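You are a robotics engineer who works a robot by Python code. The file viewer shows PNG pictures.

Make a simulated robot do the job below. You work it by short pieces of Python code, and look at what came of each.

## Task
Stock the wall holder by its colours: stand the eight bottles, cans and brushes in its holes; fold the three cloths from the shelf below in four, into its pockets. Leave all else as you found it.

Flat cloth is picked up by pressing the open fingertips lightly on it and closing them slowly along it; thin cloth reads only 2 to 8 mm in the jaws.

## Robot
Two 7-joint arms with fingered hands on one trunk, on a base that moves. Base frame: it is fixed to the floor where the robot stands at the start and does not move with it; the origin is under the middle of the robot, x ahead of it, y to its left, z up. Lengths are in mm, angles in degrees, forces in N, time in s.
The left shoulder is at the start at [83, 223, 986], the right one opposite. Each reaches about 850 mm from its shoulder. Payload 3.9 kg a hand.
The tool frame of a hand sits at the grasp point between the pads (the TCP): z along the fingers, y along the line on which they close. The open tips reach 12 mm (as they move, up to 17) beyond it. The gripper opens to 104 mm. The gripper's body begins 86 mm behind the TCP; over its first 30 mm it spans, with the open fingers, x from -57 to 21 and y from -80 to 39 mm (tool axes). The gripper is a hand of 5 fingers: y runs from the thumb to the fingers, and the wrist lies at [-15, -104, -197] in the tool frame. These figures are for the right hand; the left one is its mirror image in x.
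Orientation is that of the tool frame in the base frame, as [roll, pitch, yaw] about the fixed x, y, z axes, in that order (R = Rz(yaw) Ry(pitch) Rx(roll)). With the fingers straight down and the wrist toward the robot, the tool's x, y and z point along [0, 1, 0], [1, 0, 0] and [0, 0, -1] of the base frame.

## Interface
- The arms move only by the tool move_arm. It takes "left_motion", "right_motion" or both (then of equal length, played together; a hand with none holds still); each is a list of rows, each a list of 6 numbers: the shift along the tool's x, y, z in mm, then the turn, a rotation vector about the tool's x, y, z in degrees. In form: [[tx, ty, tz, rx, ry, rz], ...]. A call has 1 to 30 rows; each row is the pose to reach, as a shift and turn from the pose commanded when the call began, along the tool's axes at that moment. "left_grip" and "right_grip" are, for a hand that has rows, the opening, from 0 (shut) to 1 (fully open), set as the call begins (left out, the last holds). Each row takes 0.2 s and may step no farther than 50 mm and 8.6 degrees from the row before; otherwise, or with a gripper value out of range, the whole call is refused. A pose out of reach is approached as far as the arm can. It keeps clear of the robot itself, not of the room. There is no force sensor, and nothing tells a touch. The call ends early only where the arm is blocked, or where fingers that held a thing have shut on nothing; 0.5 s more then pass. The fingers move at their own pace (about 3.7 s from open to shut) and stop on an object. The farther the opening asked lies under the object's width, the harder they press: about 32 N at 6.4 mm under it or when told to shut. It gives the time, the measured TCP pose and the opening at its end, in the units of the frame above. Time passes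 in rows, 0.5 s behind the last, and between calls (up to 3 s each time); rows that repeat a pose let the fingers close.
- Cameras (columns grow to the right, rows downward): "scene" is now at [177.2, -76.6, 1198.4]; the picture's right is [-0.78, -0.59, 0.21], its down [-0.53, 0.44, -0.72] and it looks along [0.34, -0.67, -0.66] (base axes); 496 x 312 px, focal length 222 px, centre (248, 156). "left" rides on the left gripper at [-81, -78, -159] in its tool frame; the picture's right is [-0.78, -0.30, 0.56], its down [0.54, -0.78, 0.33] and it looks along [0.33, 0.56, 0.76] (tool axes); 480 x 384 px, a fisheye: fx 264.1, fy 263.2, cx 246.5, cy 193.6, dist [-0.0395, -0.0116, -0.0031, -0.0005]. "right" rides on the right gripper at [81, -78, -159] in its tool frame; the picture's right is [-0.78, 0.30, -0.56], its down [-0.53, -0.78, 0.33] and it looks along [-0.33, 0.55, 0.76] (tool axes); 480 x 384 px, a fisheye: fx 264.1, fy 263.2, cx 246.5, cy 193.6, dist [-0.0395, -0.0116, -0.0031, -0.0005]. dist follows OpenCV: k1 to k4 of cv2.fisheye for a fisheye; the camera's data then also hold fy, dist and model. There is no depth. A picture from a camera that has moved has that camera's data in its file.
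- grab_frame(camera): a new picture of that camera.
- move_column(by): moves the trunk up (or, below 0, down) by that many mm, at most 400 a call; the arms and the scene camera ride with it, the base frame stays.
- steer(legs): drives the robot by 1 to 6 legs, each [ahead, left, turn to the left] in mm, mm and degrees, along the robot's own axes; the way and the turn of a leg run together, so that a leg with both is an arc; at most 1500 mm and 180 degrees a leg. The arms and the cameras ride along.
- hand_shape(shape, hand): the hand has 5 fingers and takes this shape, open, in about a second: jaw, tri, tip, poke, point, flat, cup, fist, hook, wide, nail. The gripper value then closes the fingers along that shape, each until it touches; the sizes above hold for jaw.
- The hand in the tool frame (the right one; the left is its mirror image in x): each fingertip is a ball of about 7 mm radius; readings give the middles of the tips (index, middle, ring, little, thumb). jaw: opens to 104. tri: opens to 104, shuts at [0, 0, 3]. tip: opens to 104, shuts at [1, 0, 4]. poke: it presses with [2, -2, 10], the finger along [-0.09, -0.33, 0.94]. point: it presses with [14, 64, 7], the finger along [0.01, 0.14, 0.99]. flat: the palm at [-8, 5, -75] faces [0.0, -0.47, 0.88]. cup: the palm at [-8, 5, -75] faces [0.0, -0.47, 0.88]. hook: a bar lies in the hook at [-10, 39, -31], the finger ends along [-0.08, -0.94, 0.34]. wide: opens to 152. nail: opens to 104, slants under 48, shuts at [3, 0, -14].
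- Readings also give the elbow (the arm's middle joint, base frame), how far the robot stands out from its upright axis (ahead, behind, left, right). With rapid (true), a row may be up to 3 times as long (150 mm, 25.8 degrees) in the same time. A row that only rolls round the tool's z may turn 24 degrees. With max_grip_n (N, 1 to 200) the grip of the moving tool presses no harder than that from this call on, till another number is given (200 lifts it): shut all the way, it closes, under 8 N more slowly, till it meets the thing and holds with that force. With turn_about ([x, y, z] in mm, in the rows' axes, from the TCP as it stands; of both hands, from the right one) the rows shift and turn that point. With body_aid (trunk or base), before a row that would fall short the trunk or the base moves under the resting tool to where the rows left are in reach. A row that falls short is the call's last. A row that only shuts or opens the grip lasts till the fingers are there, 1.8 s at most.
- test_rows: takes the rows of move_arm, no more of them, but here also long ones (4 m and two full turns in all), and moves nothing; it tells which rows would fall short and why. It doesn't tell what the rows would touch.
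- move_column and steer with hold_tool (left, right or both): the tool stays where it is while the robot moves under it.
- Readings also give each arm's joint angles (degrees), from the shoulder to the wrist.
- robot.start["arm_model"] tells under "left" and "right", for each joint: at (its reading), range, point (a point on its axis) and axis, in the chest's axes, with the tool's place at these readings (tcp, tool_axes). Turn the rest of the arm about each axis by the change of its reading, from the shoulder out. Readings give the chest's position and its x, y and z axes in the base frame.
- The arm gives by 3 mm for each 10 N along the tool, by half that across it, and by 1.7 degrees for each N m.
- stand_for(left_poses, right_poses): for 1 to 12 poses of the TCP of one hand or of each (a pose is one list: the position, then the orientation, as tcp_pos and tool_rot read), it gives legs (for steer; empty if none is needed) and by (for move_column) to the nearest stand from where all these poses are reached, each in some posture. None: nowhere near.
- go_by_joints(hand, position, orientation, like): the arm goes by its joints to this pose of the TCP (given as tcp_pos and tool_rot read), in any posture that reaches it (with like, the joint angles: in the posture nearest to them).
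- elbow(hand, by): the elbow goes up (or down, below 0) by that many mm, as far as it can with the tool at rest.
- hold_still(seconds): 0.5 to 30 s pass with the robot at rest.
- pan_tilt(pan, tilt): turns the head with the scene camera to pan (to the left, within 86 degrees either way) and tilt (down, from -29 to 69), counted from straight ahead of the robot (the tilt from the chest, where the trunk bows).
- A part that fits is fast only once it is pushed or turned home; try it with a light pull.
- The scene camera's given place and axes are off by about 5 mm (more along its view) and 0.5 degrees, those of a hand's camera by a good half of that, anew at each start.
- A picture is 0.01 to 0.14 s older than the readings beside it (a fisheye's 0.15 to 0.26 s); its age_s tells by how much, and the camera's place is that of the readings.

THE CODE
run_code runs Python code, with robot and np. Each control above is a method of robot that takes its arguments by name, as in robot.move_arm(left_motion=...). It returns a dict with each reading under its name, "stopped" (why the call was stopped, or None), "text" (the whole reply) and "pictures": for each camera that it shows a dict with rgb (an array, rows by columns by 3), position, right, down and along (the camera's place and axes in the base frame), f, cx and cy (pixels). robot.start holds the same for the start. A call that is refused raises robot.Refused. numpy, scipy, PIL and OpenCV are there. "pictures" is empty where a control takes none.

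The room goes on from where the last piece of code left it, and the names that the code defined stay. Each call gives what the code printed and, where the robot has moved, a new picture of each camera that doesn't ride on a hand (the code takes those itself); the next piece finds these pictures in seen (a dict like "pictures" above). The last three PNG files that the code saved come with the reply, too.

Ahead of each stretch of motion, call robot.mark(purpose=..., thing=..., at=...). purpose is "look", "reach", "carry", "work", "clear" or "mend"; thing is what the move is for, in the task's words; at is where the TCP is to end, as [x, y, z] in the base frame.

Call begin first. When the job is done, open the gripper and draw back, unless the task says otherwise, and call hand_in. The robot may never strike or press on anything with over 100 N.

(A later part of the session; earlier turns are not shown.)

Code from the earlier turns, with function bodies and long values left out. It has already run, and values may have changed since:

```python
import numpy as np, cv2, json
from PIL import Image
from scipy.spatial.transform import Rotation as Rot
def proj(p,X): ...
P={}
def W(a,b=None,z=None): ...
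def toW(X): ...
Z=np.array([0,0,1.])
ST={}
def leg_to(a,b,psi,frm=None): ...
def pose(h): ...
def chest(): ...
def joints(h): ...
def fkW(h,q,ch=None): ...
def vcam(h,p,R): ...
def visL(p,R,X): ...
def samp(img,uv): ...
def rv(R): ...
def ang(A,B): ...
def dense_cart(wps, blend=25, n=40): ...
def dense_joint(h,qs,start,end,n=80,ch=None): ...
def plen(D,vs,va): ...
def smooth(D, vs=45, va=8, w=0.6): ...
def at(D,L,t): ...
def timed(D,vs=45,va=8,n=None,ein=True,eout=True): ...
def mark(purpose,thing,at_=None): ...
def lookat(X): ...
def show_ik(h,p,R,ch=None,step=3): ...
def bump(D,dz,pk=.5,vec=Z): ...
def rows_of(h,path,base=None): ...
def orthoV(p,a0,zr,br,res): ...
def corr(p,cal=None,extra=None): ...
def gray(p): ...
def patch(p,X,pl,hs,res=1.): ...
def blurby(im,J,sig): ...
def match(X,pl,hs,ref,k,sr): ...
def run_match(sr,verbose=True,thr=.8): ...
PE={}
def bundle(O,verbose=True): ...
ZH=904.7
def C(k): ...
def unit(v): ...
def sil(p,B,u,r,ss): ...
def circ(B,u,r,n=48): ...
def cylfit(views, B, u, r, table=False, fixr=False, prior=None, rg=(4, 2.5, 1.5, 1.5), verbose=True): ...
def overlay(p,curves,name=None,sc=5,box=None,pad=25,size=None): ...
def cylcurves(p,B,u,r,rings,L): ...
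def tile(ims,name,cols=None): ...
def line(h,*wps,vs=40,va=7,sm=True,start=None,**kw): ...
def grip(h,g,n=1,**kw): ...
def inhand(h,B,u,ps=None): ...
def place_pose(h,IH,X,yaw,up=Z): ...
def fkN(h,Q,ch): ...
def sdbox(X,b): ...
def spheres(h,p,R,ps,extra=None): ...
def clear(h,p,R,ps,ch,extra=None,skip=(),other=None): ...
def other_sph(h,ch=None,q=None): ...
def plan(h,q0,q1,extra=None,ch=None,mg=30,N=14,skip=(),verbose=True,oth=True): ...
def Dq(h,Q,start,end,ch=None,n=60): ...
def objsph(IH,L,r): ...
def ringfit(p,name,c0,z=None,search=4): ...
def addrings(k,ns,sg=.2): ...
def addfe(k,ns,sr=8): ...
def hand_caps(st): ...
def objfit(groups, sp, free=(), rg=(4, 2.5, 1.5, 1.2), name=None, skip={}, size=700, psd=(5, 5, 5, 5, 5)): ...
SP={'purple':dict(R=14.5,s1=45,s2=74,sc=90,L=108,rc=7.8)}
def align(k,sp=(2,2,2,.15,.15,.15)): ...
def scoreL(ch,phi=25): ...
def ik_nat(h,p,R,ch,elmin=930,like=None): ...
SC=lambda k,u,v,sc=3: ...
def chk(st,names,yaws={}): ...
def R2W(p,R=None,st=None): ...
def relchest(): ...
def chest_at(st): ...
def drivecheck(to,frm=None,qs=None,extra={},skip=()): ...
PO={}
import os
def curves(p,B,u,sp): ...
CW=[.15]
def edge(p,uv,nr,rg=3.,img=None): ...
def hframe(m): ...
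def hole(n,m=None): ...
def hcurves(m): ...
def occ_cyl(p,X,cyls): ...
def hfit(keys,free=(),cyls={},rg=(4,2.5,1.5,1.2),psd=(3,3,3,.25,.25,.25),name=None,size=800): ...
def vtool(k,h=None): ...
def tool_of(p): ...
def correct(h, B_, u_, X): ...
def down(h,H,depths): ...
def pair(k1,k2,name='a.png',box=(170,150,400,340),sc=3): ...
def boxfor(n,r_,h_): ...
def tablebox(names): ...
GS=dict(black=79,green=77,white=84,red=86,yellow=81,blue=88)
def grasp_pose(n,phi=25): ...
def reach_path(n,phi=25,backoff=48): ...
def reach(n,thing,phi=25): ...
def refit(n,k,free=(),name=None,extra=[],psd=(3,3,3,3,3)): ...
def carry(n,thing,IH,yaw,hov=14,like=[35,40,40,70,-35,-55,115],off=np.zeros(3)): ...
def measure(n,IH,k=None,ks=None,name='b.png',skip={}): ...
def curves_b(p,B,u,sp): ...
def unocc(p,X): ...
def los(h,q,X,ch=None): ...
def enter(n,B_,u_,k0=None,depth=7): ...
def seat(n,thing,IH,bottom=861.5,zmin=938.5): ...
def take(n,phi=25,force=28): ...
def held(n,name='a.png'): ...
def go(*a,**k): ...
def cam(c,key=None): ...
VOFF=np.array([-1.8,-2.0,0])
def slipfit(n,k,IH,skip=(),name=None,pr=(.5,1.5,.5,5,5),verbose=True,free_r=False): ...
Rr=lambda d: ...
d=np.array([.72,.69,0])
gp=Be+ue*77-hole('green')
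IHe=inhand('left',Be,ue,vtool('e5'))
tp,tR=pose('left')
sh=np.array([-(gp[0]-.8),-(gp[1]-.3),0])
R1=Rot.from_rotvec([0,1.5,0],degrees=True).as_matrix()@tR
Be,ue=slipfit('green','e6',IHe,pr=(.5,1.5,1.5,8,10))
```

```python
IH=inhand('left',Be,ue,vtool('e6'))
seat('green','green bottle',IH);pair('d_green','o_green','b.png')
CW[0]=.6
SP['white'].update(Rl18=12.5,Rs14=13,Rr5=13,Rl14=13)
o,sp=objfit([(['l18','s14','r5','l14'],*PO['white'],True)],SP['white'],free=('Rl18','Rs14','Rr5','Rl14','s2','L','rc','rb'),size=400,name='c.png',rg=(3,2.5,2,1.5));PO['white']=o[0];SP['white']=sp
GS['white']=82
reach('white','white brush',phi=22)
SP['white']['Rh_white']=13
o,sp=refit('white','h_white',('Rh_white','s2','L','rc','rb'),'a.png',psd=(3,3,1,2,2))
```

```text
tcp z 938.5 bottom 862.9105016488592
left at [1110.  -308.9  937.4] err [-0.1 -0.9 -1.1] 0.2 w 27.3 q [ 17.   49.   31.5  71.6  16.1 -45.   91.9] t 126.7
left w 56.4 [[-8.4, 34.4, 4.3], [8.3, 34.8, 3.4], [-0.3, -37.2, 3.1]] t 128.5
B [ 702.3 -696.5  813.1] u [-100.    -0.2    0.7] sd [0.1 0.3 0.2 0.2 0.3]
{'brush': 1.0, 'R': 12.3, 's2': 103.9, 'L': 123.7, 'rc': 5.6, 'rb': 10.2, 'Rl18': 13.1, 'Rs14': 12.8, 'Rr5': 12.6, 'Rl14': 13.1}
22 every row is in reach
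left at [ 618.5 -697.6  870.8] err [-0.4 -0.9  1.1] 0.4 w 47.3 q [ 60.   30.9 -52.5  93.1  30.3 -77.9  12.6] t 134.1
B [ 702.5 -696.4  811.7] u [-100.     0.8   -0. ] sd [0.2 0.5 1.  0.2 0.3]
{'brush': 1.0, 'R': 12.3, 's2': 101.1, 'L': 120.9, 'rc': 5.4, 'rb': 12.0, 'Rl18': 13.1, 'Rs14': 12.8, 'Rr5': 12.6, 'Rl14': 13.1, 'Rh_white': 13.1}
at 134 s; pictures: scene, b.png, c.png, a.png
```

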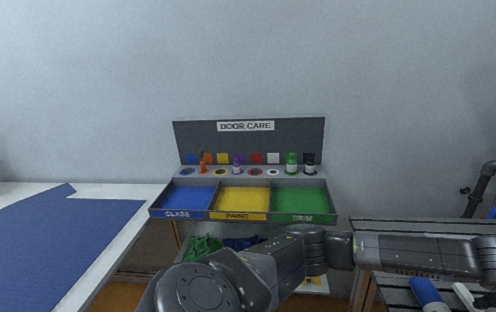

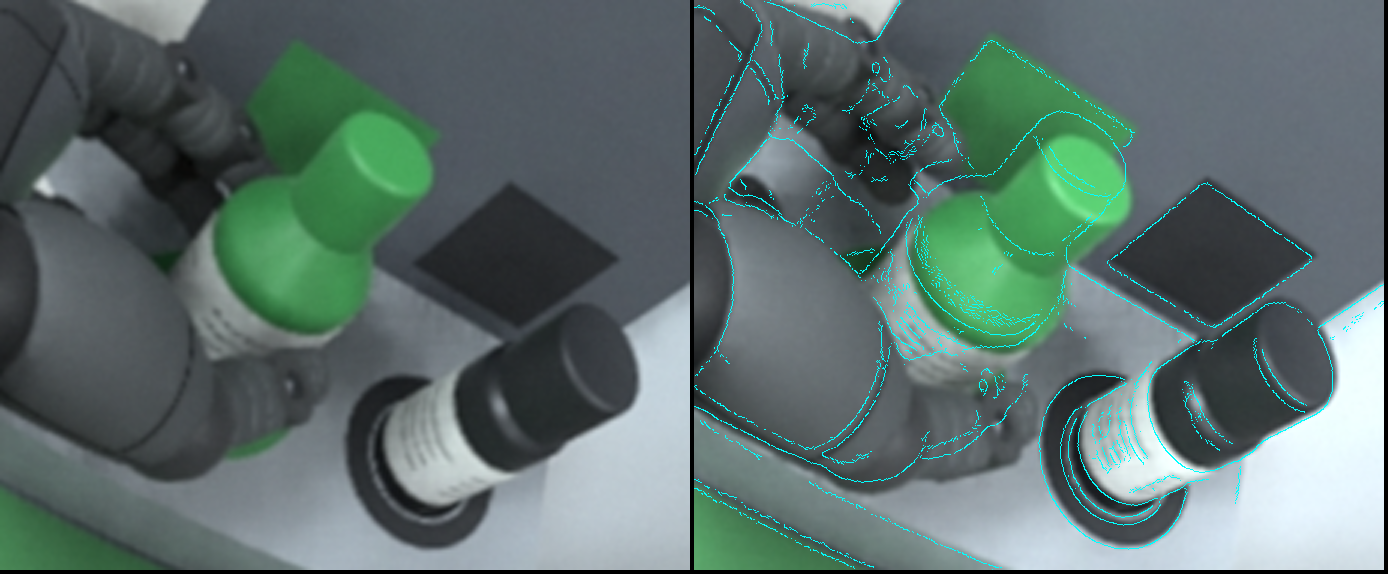

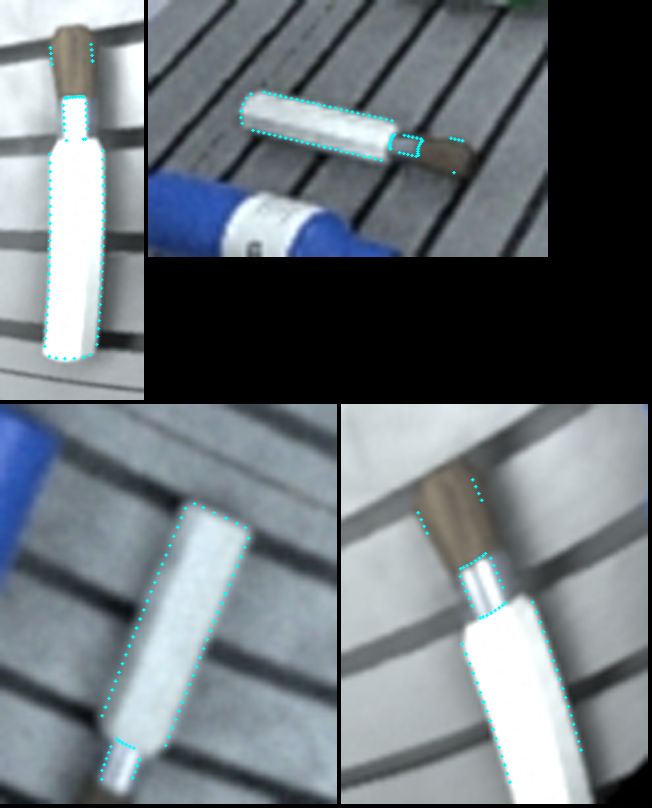

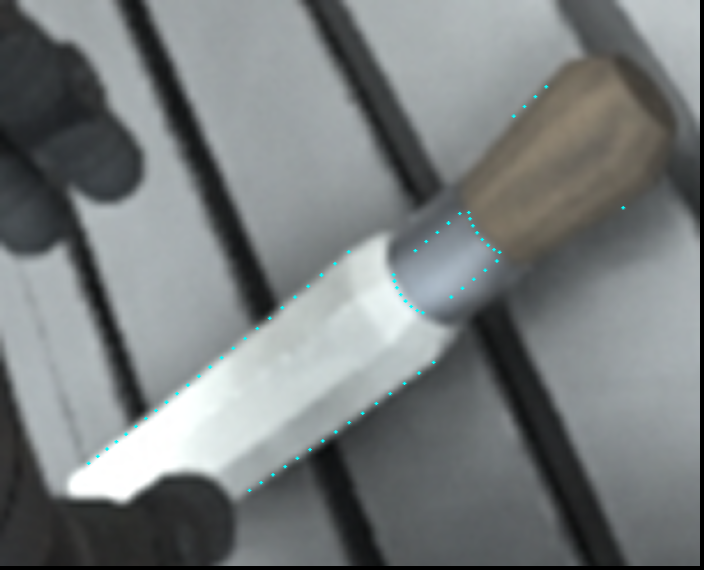

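```python
PO['white']=o;SP['white'].update(R=11.8,rc=9.8,s2=103,L=123,rb=12.3,Rb_white=13.1,Rg_white=13.1,Rp_white=13.1,Re_white=13.1)
PO['white'],SP['white']=refit('white','h_white',('Rh_white','s2','L','rc','rb'),'b.png',psd=(3,3,.5,1,1))
PO['white']=(PO['white'][0],unit(PO['white'][1]+np.array([-1,0,0])))
GS['white']=81
take('white',phi=22,force=25);IH=held('white');pair('b_white','g_white','c.png')
```

```text
B [ 702.5 -696.6  811.1] u [-100.     0.8   -0. ] sd [0.2 0.5 0.5 0.2 0.3]
{'brush': 1.0, 'R': 11.8, 's2': 104.0, 'L': 123.3, 'rc': 10.3, 'rb': 12.4, 'Rl18': 13.1, 'Rs14': 12.8, 'Rr5': 12.6, 'Rl14': 13.1, 'Rh_white': 13.2, 'Rb_white': 13.1, 'Rg_white': 13.1, 'Rp_white': 13.1, 'Re_white': 13.1}
left at [ 621.1 -698.   815.1] err [ 1.  -0.2  0.8] 0.2 w 47.3 q [ 55.   30.5 -54.   89.6  26.5 -70.7  12.9] t 135.6
left w 19.2 [[-7.6, 16.5, 4.5], [9.5, 17.2, 4.7], [0.1, -19.0, 3.0]] t 137.8
B [ 702.5 -697.5  811.2] u [-100.     0.6   -0.1] sd [0.2 0.4 0.3 0.1 0.1]
{'brush': 1.0, 'R': 11.8, 's2': 104.5, 'L': 123.7, 'rc': 10.8, 'rb': 12.4, 'Rl18': 13.1, 'Rs14': 12.8, 'Rr5': 12.6, 'Rl14': 13.1, 'Rh_white': 13.2, 'Rb_white': 13.1, 'Rg_white': 13.1, 'Rp_white': 13.1, 'Re_white': 13.1}
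B [ 702.6 -698.8  811.2] u [-100.     1.3   -0.1] sd [0.3 0.4 0.4 0.3 0.3]
{'brush': 1.0, 'R': 11.8, 's2': 104.5, 'L': 123.7, 'rc': 10.8, 'rb': 12.4, 'Rl18': 13.1, 'Rs14': 12.8, 'Rr5': 12.6, 'Rl14': 13.1, 'Rh_white': 13.2, 'Rb_white': 13.1, 'Rg_white': 13.1, 'Rp_white': 13.1, 'Re_white': 13.1}
in hand [75.3  0.2 34.6] [-92.8  -0.1 -37.2]
at 138 s; pictures: scene, b.png, a.png, c.png
```

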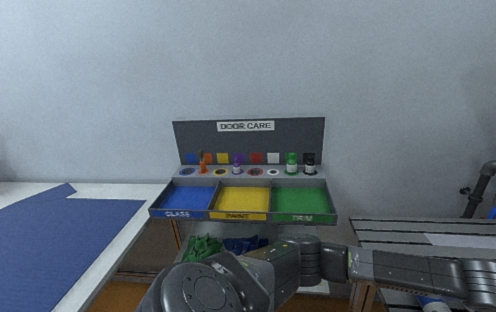

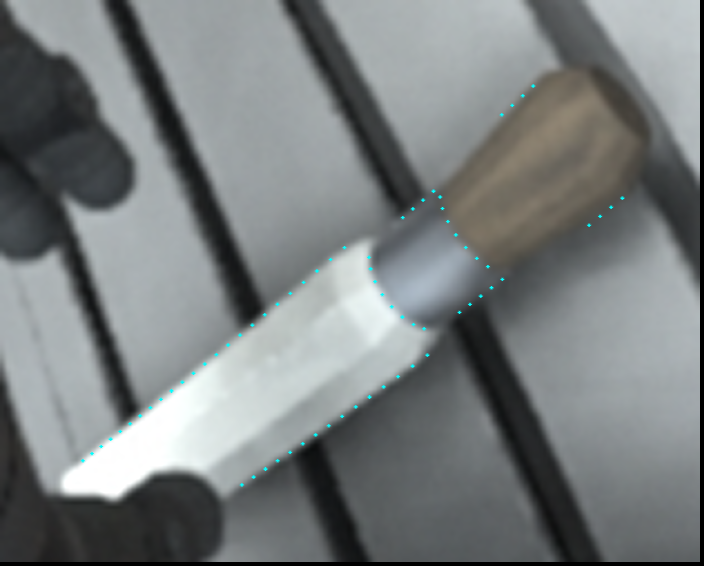

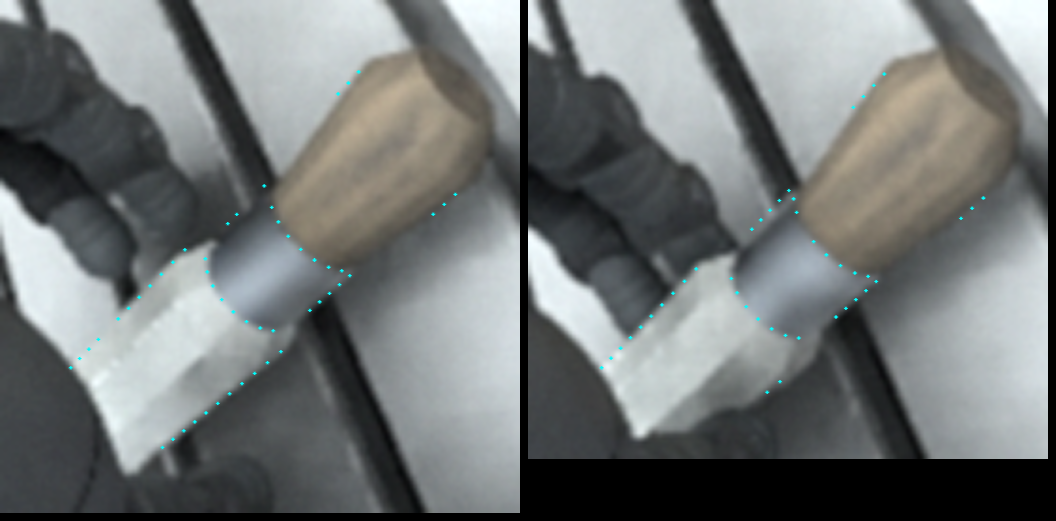

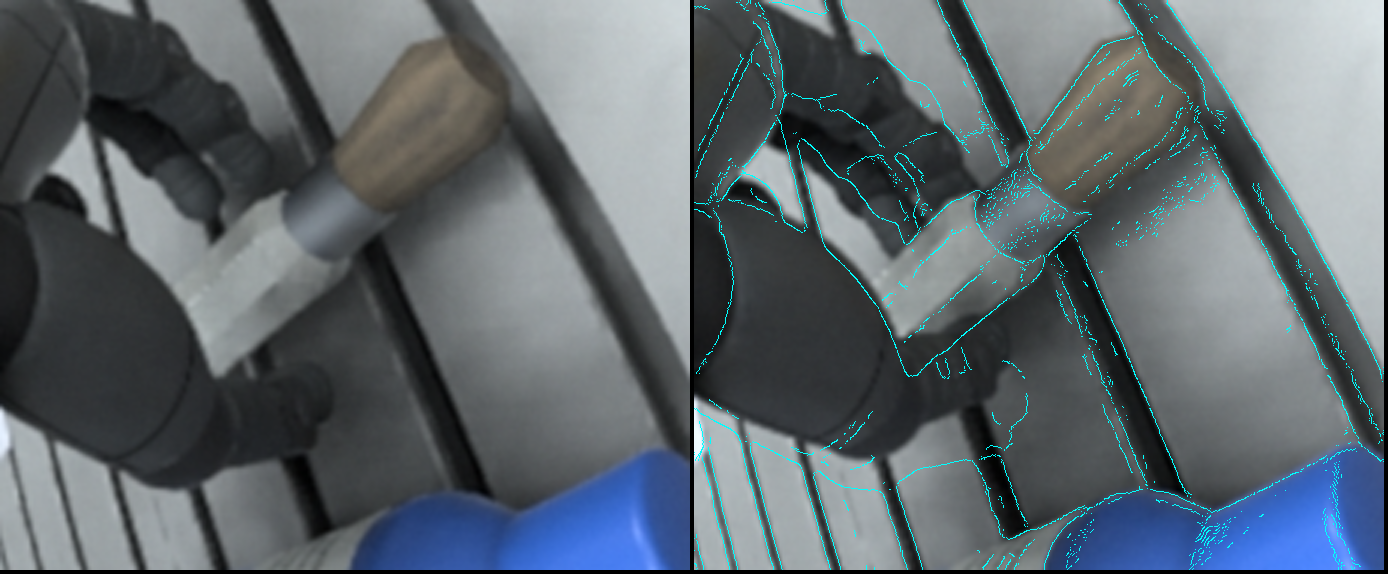

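```python
IH=inhand('left',np.array([702.5,-697.1,811.2]),unit([-1,.005,0]),vtool('g_white'));print(IH[0],IH[1]*100)
SP['white']['rc']=10.2
carry('white','white brush',IH,-45,hov=15,off=VOFF,like=[20,50,35,75,5,-55,100])
mv,mf=measure('white',IH);pair('g_white','p_white','c.png')
slipfit('white','g_white',IH);slipfit('white','p_white',IH)
def zoomS(k,n,name='a.png',avg=4):
    uv=proj(C(k),W(hole(n)+[0,0,45]));x,y=int(uv[0]),int(uv[1]);im=np.mean([P[k]['rgb'].astype(float)]+[cam('scene','tmp')['rgb'] for _ in range(avg)],0);P[k]['rgb']=im.round().astype(np.uint8)
    Image.fromarray(cv2.resize(np.clip(im[y-24:y+22,x-22:x+22]*1.6,0,255).astype(np.uint8),None,fx=16,fy=16,interpolation=cv2.INTER_CUBIC)).save(name)
zoomS('ps_white','white')
```

```text
[75.2 -1.5 34.5] [-92.8   0.6 -37.3]
cost 26
   [ 620. -698.  871.] [ 61.  32. -55.  93.  32. -76.  13.] 25
   [ 736. -630.  950.] [ 49.  42. -27. 103.  27. -79.  25.] 82
   [ 844. -536.  998.] [ 34.  47.  -1. 108.  22. -78.  39.] 67
   [ 938. -424. 1030.] [ 20.  49.  22. 107.  18. -75.  55.] 66
   [1019. -309. 1044.] [ 11.  50.  39. 101.  14. -68.  74.] 50
   [1092. -237. 1023.] [  9.  49.  45.  86.  11. -54.  96.] 29
23 every row is in reach
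left at [1103.5 -235.  1002.1] err [-0.4  1.4 -0.3] 0.3 w 19.0 q [  8.9  48.6  44.   82.3  10.4 -49.1  97. ] t 143.7
elbow [642.1 -77.  928. ] [[-9.0, 15.9, 3.8], [9.5, 16.3, 4.0], [0.1, -19.0, 3.0]]
p_white shift [ 1.6  1.  -0.8] rot [-15. -16.  -9.] n 275
as gripped: off [-0.9  1.1 14.3] tilt [ -0.3   0.3 100. ]
B [1104.9 -237.3  918.9] u [  0.4   0.8 100. ] sd [0.7 0.1 0.6 1.2 0.4]
{'brush': 1.0, 'R': 11.8, 's2': 104.5, 'L': 123.7, 'rc': 10.2, 'rb': 12.4, 'Rl18': 13.1, 'Rs14': 12.8, 'Rr5': 12.6, 'Rl14': 13.1, 'Rh_white': 13.2, 'Rb_white': 13.1, 'Rg_white': 13.1, 'Rp_white': 13.1, 'Re_white': 13.1}
fit: off [-2.9  0.7 14.2] tilt [  0.4   0.8 100. ]
ps_white shift [-0.5 -0.2 -1.4] rot [ 6. 10.  1.] n 285
slip n,y,u,pitch,yaw [-0.5  0.4 -0.1  0.7 -0.8] sd [0.4 0.3 0.4 1.2 0.9] off [-405.3 -460.2  -92.4] tilt [-100.     1.3   -0.7] {0: (3, -0.82), 1: (11, 0.09), 2: (5, -0.29), 3: (3, 0.6), 4: (8, -0.25), 5: (7, 0.14), 7: (4, 0.69), 8: (2, 0.09)}
slip n,y,u,pitch,yaw [-0.4 -0.7 -0.3 -0.9  0.2] sd [0.4 0.3 0.4 1.3 1. ] off [-1.2  0.3 14. ] tilt [ -0.8   1.1 100. ] {0: (4, -0.71), 1: (10, 0.56), 2: (4, -0.11), 3: (5, -0.15), 4: (8, -0.04), 5: (6, -0.02), 7: (2, 0.57), 8: (4, -0.14)}
at 144 s; pictures: scene, b.png, c.png, a.png
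```

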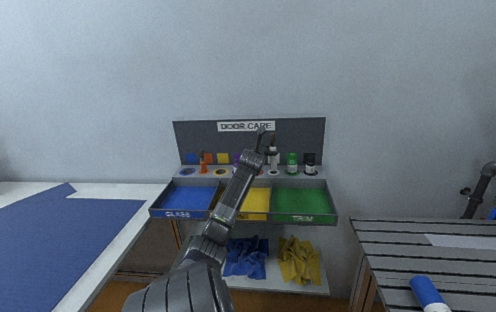

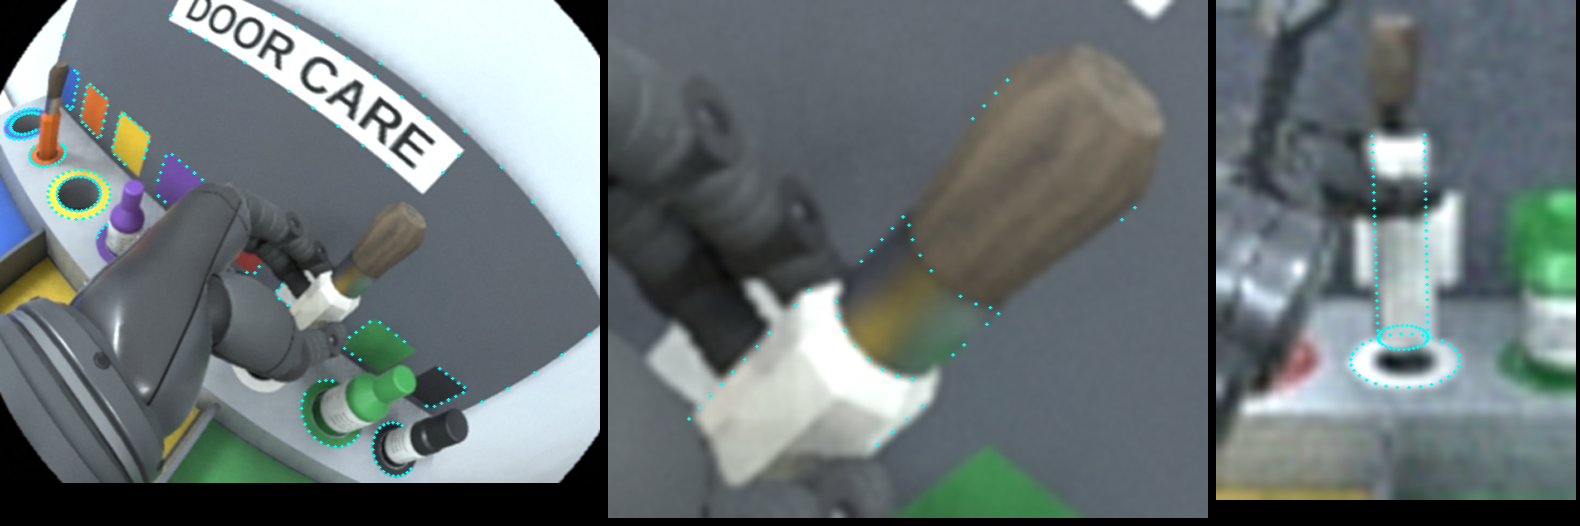

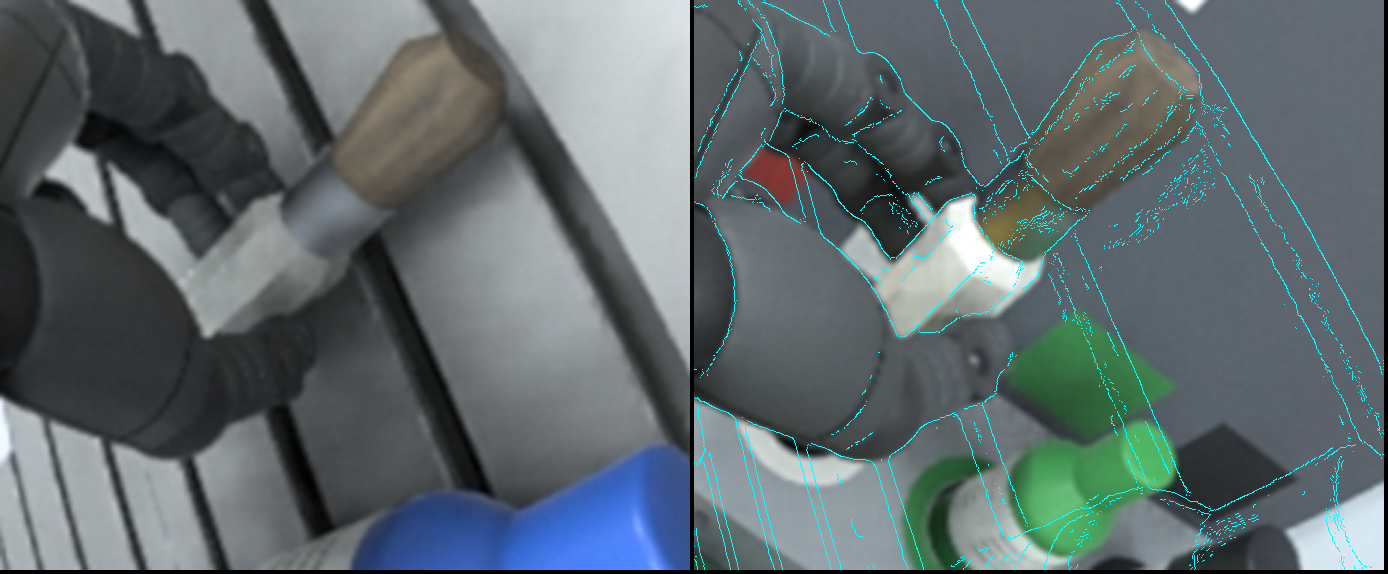

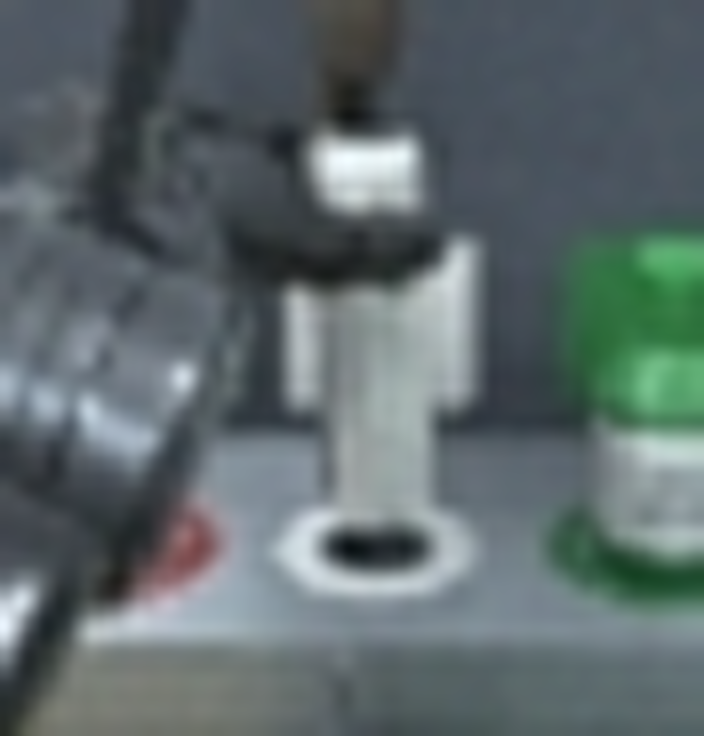

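```python
def enter2(n,B_,u_,k0=None,off=2.5,sg=None):
    H=correct('left',B_,u_,hole(n));tp,tR=pose('left');sg=sg or H[0][2]-ZH
    ey=unit([H[1][0,1],H[1][1,1],0]);axr=np.cross(ey,Z);gp=hole(n)+Z*sg
    def at_(z,o):  # bottom at height z, swung by o towards the fingers about the gripped point
        dR=Rot.from_rotvec(axr*o/sg).as_matrix();return gp+dR@(H[0]-gp)+Z*z,dR@H[1]
    first=line('left',at_(4,off),vs=7,va=2,eout=False)
    go(first+[at_(1.5,off),at_(-.5,off),at_(-2.2,off*.8),at_(-3.5,0),at_(-4.7,-off*.4),at_(-6.5,0)]);print(np.array(ST['left_fingertips'])[[0,1,4]].tolist())
    k0=k0 or 'p_'+n;cam('left','e_'+n);pair(k0,'e_'+n);PE['e_'+n]=PE[k0].copy()
    hfit(['e_'+n],cyls={'e_'+n:[(hole(n),Z,SP[n]['R'],SP[n]['L']+38*('brush' in SP[n]))]})
    return slipfit(n,'e_'+n,inhand('left',B_,u_,vtool(k0)),pr=(.5,1.5,1.5,8,10))
Bt=hole('white')+[-1.4,-1.4,14.2];ut=unit([-.5,2.2,100])
IH=inhand('left',Bt,ut,vtool('p_white'))
Be,ue=enter2('white',Bt,ut,off=2)
```

```text
left at [1105.5 -235.8  981. ] err [ 0.3 -1.2 -1.3] 0.4 w 19.0 q [  8.9  47.4  43.3  80.7   9.1 -47.1  96.6] t 145.9
[[-9.0, 15.9, 3.8], [9.5, 16.3, 4.0], [0.1, -19.0, 3.0]]
e_white shift [0.9 1.7 1.2] rot [-13. -11. -12.] n 264
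slip n,y,u,pitch,yaw [-0.3  0.7 -0.9  1.7 -0.1] sd [0.4 0.3 0.7 1.8 1.2] off [-1.1  1.9 -5.9] tilt [  1.3  -1.  100. ] {0: (4, -0.82), 1: (10, 0.52), 2: (5, 0.42), 3: (5, -0.18), 4: (8, 0.01), 5: (8, -0.32), 7: (3, 0.39), 8: (4, -0.0)}
at 146 s; pictures: scene, a.png
```

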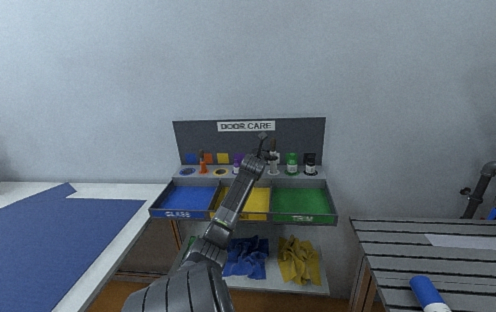

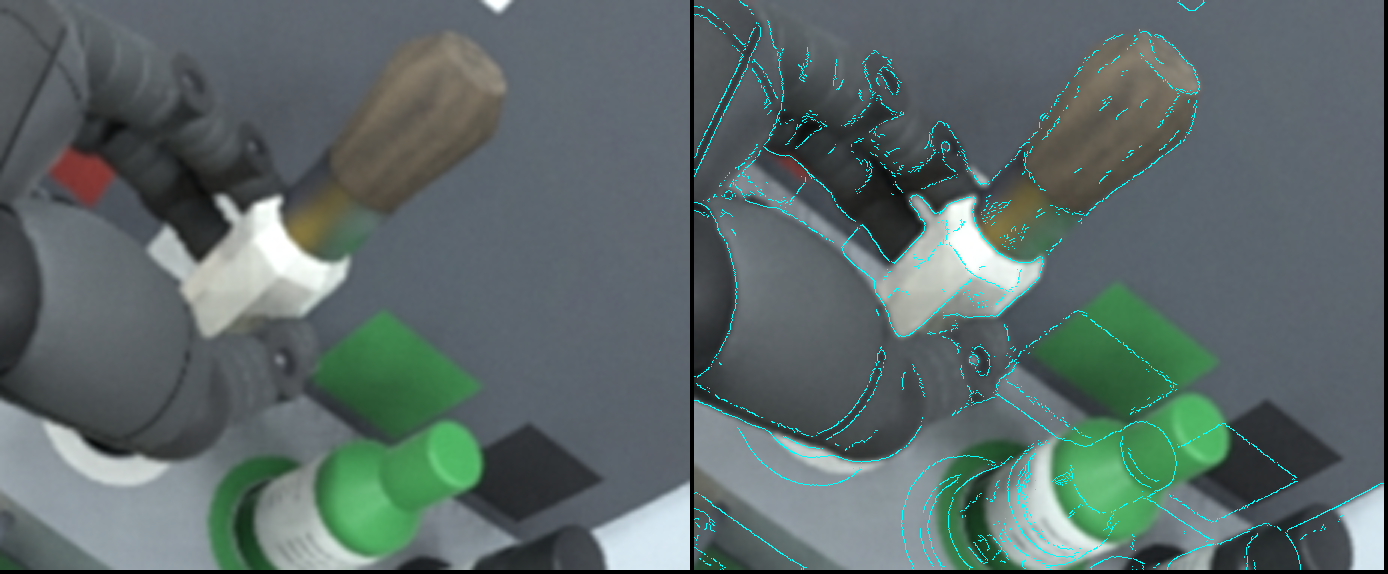

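```python
seat('white','white brush',IH,bottom=864.5);pair('d_white','o_white','b.png')
GS.update(red=77,yellow=74.5,blue=76)
reach('red','red can')
o,sp=refit('red','h_red',('R','s1','s2','L','rc'),'a.png',extra=['l14'])
print(toW(ST['left_elbow']))
```

```text
tcp z 947.3118354695346 bottom 864.5
left at [1105.4 -235.7  947.2] err [-0.1 -0.7 -0.1] 0.2 w 19.0 q [  7.7  45.   42.8  78.6   7.3 -42.5  98. ] t 147.6
left w 38.7 [[-9.6, 27.0, 4.0], [9.1, 27.9, 4.1], [0.9, -28.2, 2.8]] t 149.4
25 every row is in reach
left at [ 339.7 -566.   879.9] err [ 0.1 -0.4 -0.1] 0.2 w 69.9 q [  73.4    9.3  -87.6  124.3   28.7 -115.3   63.8] t 155.5
B [ 417.8 -564.4  820.9] u [-100.     0.5   -0.1] sd [0.1 0.1 0.3 0.1 0.2]
{'R': 23.1, 's1': 61.3, 's2': 99.7, 'sc': 120.0, 'L': 146.3, 'rc': 20.9}
[ 567.7 -422.3 1016. ]
at 156 s; pictures: scene, b.png, a.png
```

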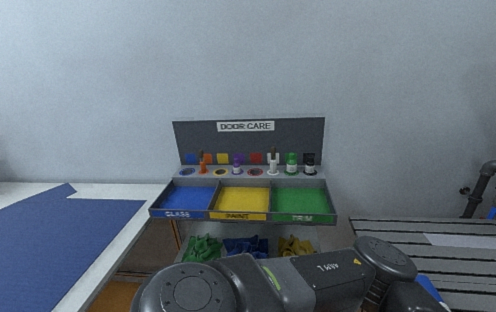

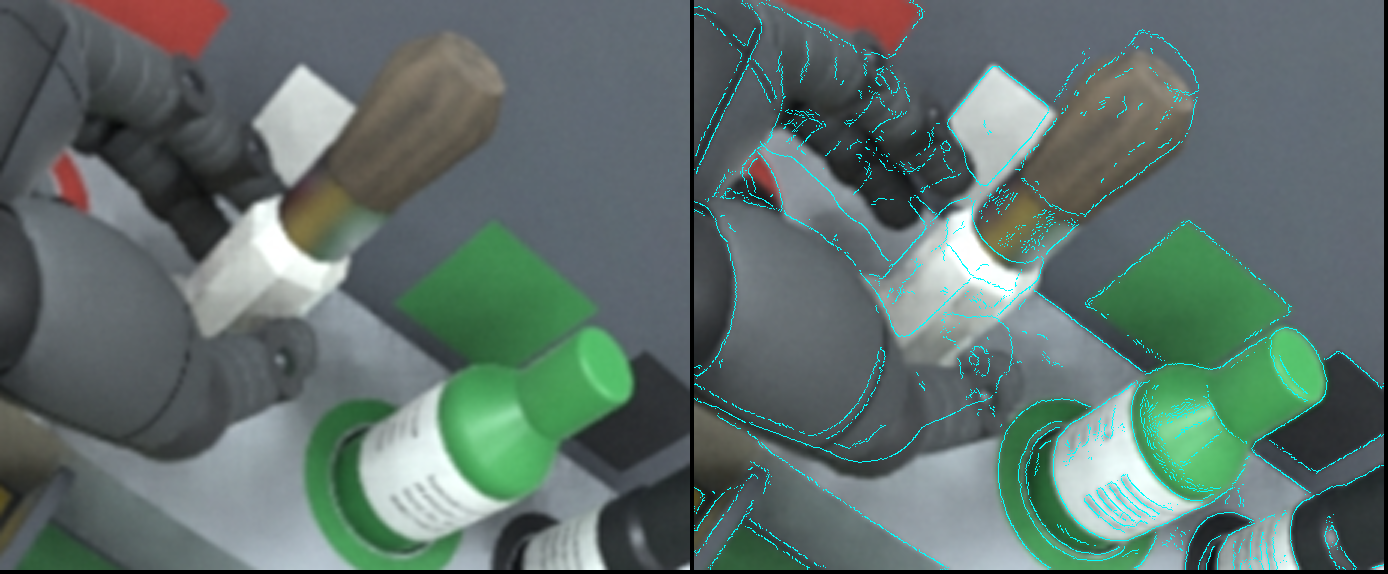

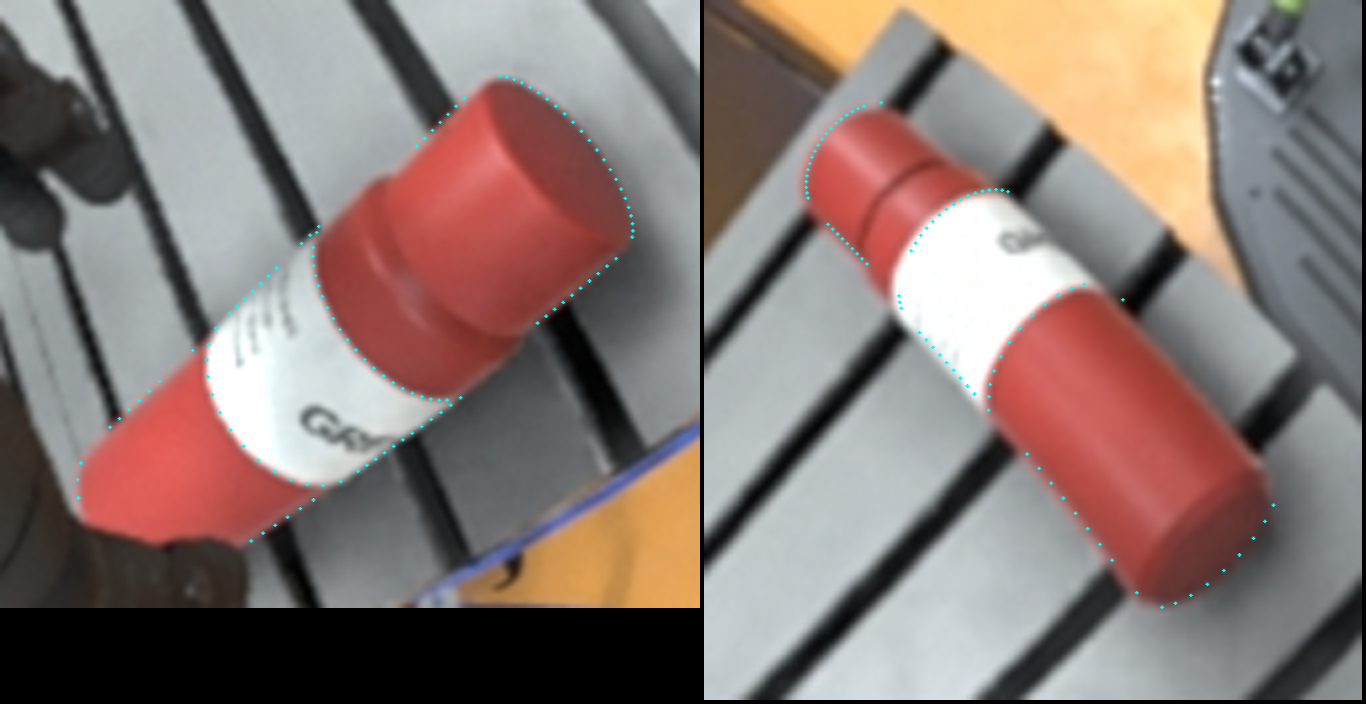

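```python
PO['red']=o;SP['red']=dict(sp,R=22.2)
def refit(n,k,free=(),name=None,extra=[],psd=(3,3,3,3,3)):
    CW[0]=2.;o,sp=objfit([([k]+extra,*PO[n],True)],SP[n],free=free,name=name,psd=psd);return o[0],sp
PO['red'],SP['red']=refit('red','h_red',('R','s1','s2','L','rc'),'b.png',psd=(3,3,1,2,2))
def held(n,name='a.png'):
    CW[0]=2.
    ob,sp=objfit([(['b_'+n],*PO[n],True)],SP[n],free=('s2','L','rc','R'),psd=(2,2,.3,.15,.15),name='t.png',size=520);i1=np.array(Image.open('t.png'))
    tp,tR=pose('left');B0=ob[0][0]-tR[:,1]*1.5
    og,_=objfit([(['g_'+n],B0,ob[0][1],True)],sp,psd=(3,3,2,5,5),name='t.png',size=520,rg=(5,4,3,2,1.5,1.2));tile([i1,np.array(Image.open('t.png'))],name);os.remove('t.png')
    SP[n]=sp;IH=inhand('left',*og[0],vtool('g_'+n));print('in hand',IH[0],IH[1]*100);return IH
take('red',force=200);IH=held('red');pair('b_red','g_red','c.png',box=(190,120,420,330))
```

```text
B [ 417.3 -563.6  821.7] u [-100.     0.5    0.2] sd [0.2 0.4 0.6 0.2 0.3]
{'R': 22.5, 's1': 61.3, 's2': 99.8, 'sc': 120.0, 'L': 146.5, 'rc': 20.2}
left at [ 339.6 -565.   824.7] err [ 0.7 -0.4 -0.2] 0.2 w 69.9 q [  71.9   10.8  -96.7  121.5   24.1 -107.8   68.5] t 156.9
left w 29.9 [[-9.8, 21.3, 4.0], [9.9, 21.9, 2.8], [0.3, -31.4, 3.1]] t 159.3
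B [ 417.1 -564.   821.2] u [-100.     0.7    0.1] sd [0.3 0.4 0.3 0.1 0.1]
{'R': 22.3, 's1': 61.3, 's2': 102.2, 'sc': 120.0, 'L': 148.0, 'rc': 19.9}
B [ 416.8 -559.6  822.5] u [-100.     2.1    0.5] sd [0.1 0.1 0.1 0.3 0.2]
{'R': 22.3, 's1': 61.3, 's2': 102.2, 'sc': 120.0, 'L': 148.0, 'rc': 19.9}
in hand [70.2 -5.4 34.5] [-90.5  -1.7 -42.5]
at 159 s; pictures: scene, b.png, a.png, c.png
```

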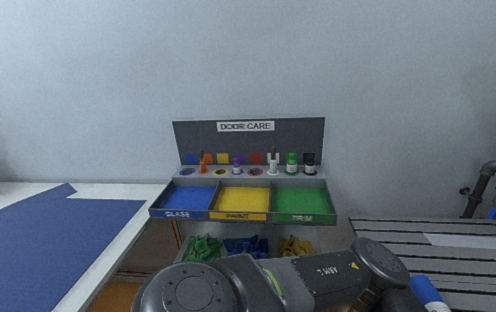

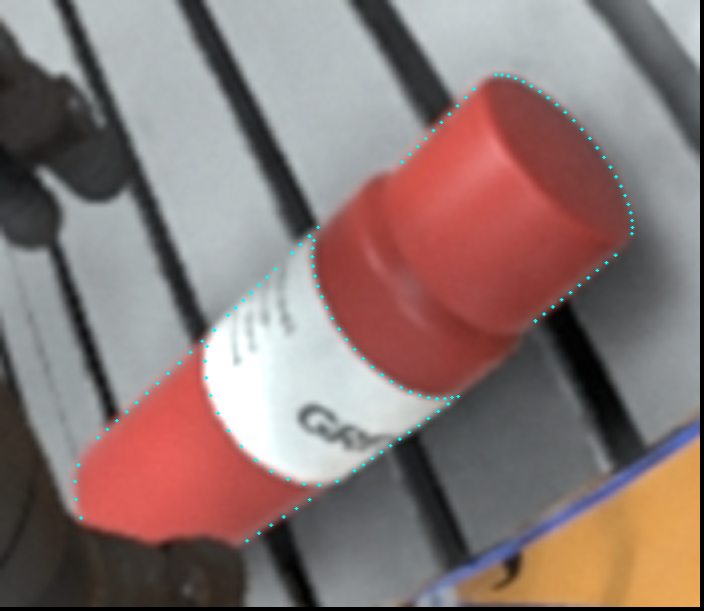

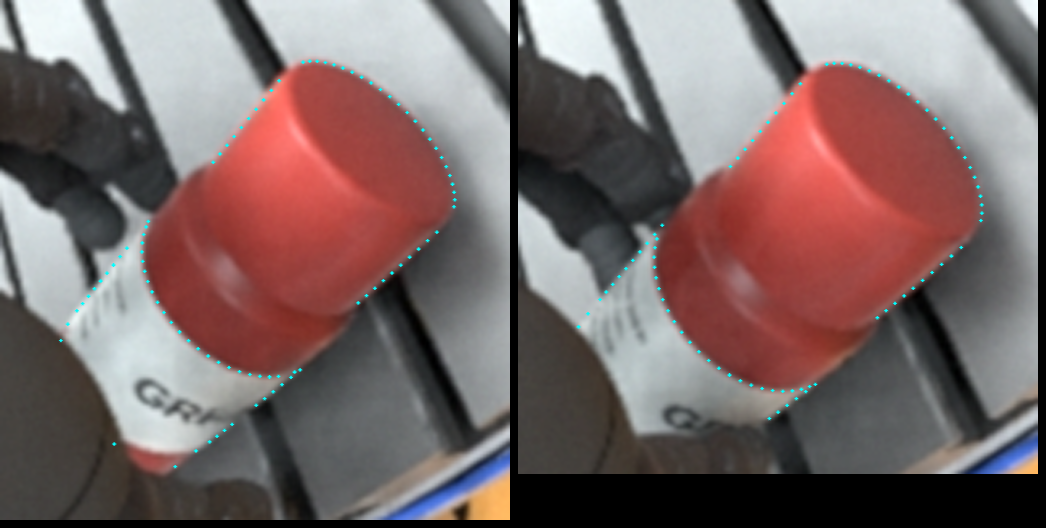

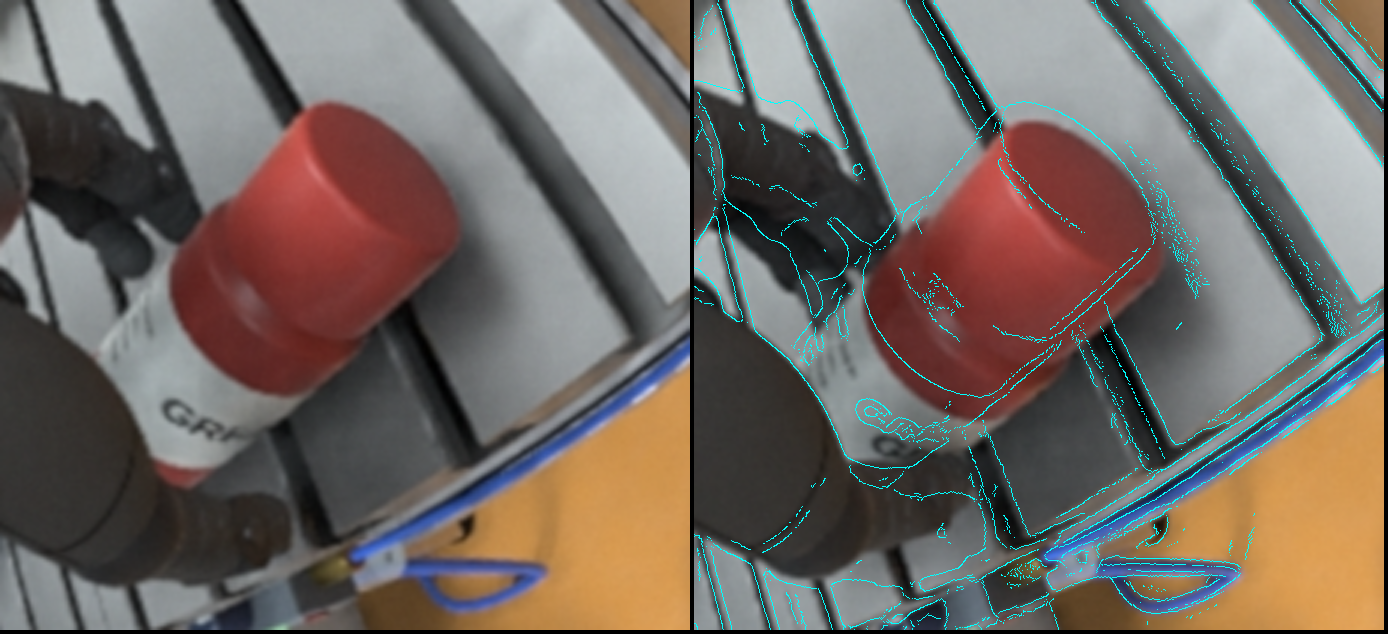

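```python
carry('red','red can',IH,-8,hov=16,off=np.array([-1,-1.5,0]),like=[25,48,35,75,-25,-65,125])
mv,mf=measure('red',IH);pair('g_red','p_red','c.png',box=(190,120,420,330))
CW[0]=2
slipfit('red','g_red',IH);Bm,um=slipfit('red','p_red',IH)
zoomS('ps_red','red')
```

```text
cost 44
   [ 339. -565.  880.] [  85.    9.  -97.  124.   39. -108.   75.] 56
   [ 496. -601.  935.] [  71.   37.  -73.  130.   23. -101.   73.] 42
   [ 653. -574.  979.] [  50.   48.  -44.  130.    7. -101.   79.] 80
   [ 799. -490. 1014.] [  30.   49.  -15.  126.   -9. -101.   90.] 57
   [ 937. -349. 1032.] [ 20.  46.  12. 114. -21. -98. 103.] 50
   [1094. -157. 1019.] [ 24.  47.  35.  81. -28. -78. 120.] 20
27 every row is in reach
left at [1108.2 -157.4  996.9] err [ 1.5 -0.6 -1.9] 0.4 w 29.1 q [ 59.2  91.3 -67.4  76.6  22.4 -76.8 172.5] t 165.9
elbow [ 699.   -28.7 1132. ] [[-7.7, 21.1, 4.5], [10.4, 22.2, 4.6], [1.1, -31.2, 3.7]]
p_red shift [ 0.7  1.7 -0.7] rot [-23.   1.   3.] n 179
as gripped: off [ 0.2  0.1 13.8] tilt [  0.6  -0.1 100. ]
B [1111.  -161.8  918.1] u [-3.5 -0.5 99.9] sd [0.3 0.2 0.1 0.7 0.4]
{'R': 22.3, 's1': 61.3, 's2': 102.2, 'sc': 120.0, 'L': 148.0, 'rc': 19.9}
fit: off [ 2.8  0.3 13.4] tilt [-3.5 -0.5 99.9]
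ps_red shift [ 0.2 -0.2 -0.4] rot [1. 9. 3.] n 86
slip n,y,u,pitch,yaw [ 0.1  0.1  0.  -0.5 -0.2] sd [0.3 0.3 0.1 0.8 0.6] off [-691.4 -397.7  -82.7] tilt [-100.     2.3    1. ] {1: (1, 0.22), 2: (6, -0.05), 3: (11, 0.12), 4: (10, -0.22), 5: (10, -0.1), 7: (23, 0.04), 9: (24, -0.04)}
slip n,y,u,pitch,yaw [-0.3 -0.1 -0.6 -4.4 -1.1] sd [0.3 0.3 0.1 0.8 0.6] off [ 3.4  0.5 13.3] tilt [-3.9 -0.6 99.9] {2: (6, -0.18), 3: (12, 0.15), 4: (10, 0.1), 5: (9, 0.03), 7: (23, -0.0), 9: (24, 0.03)}
at 166 s; pictures: scene, b.png, c.png, a.png
```

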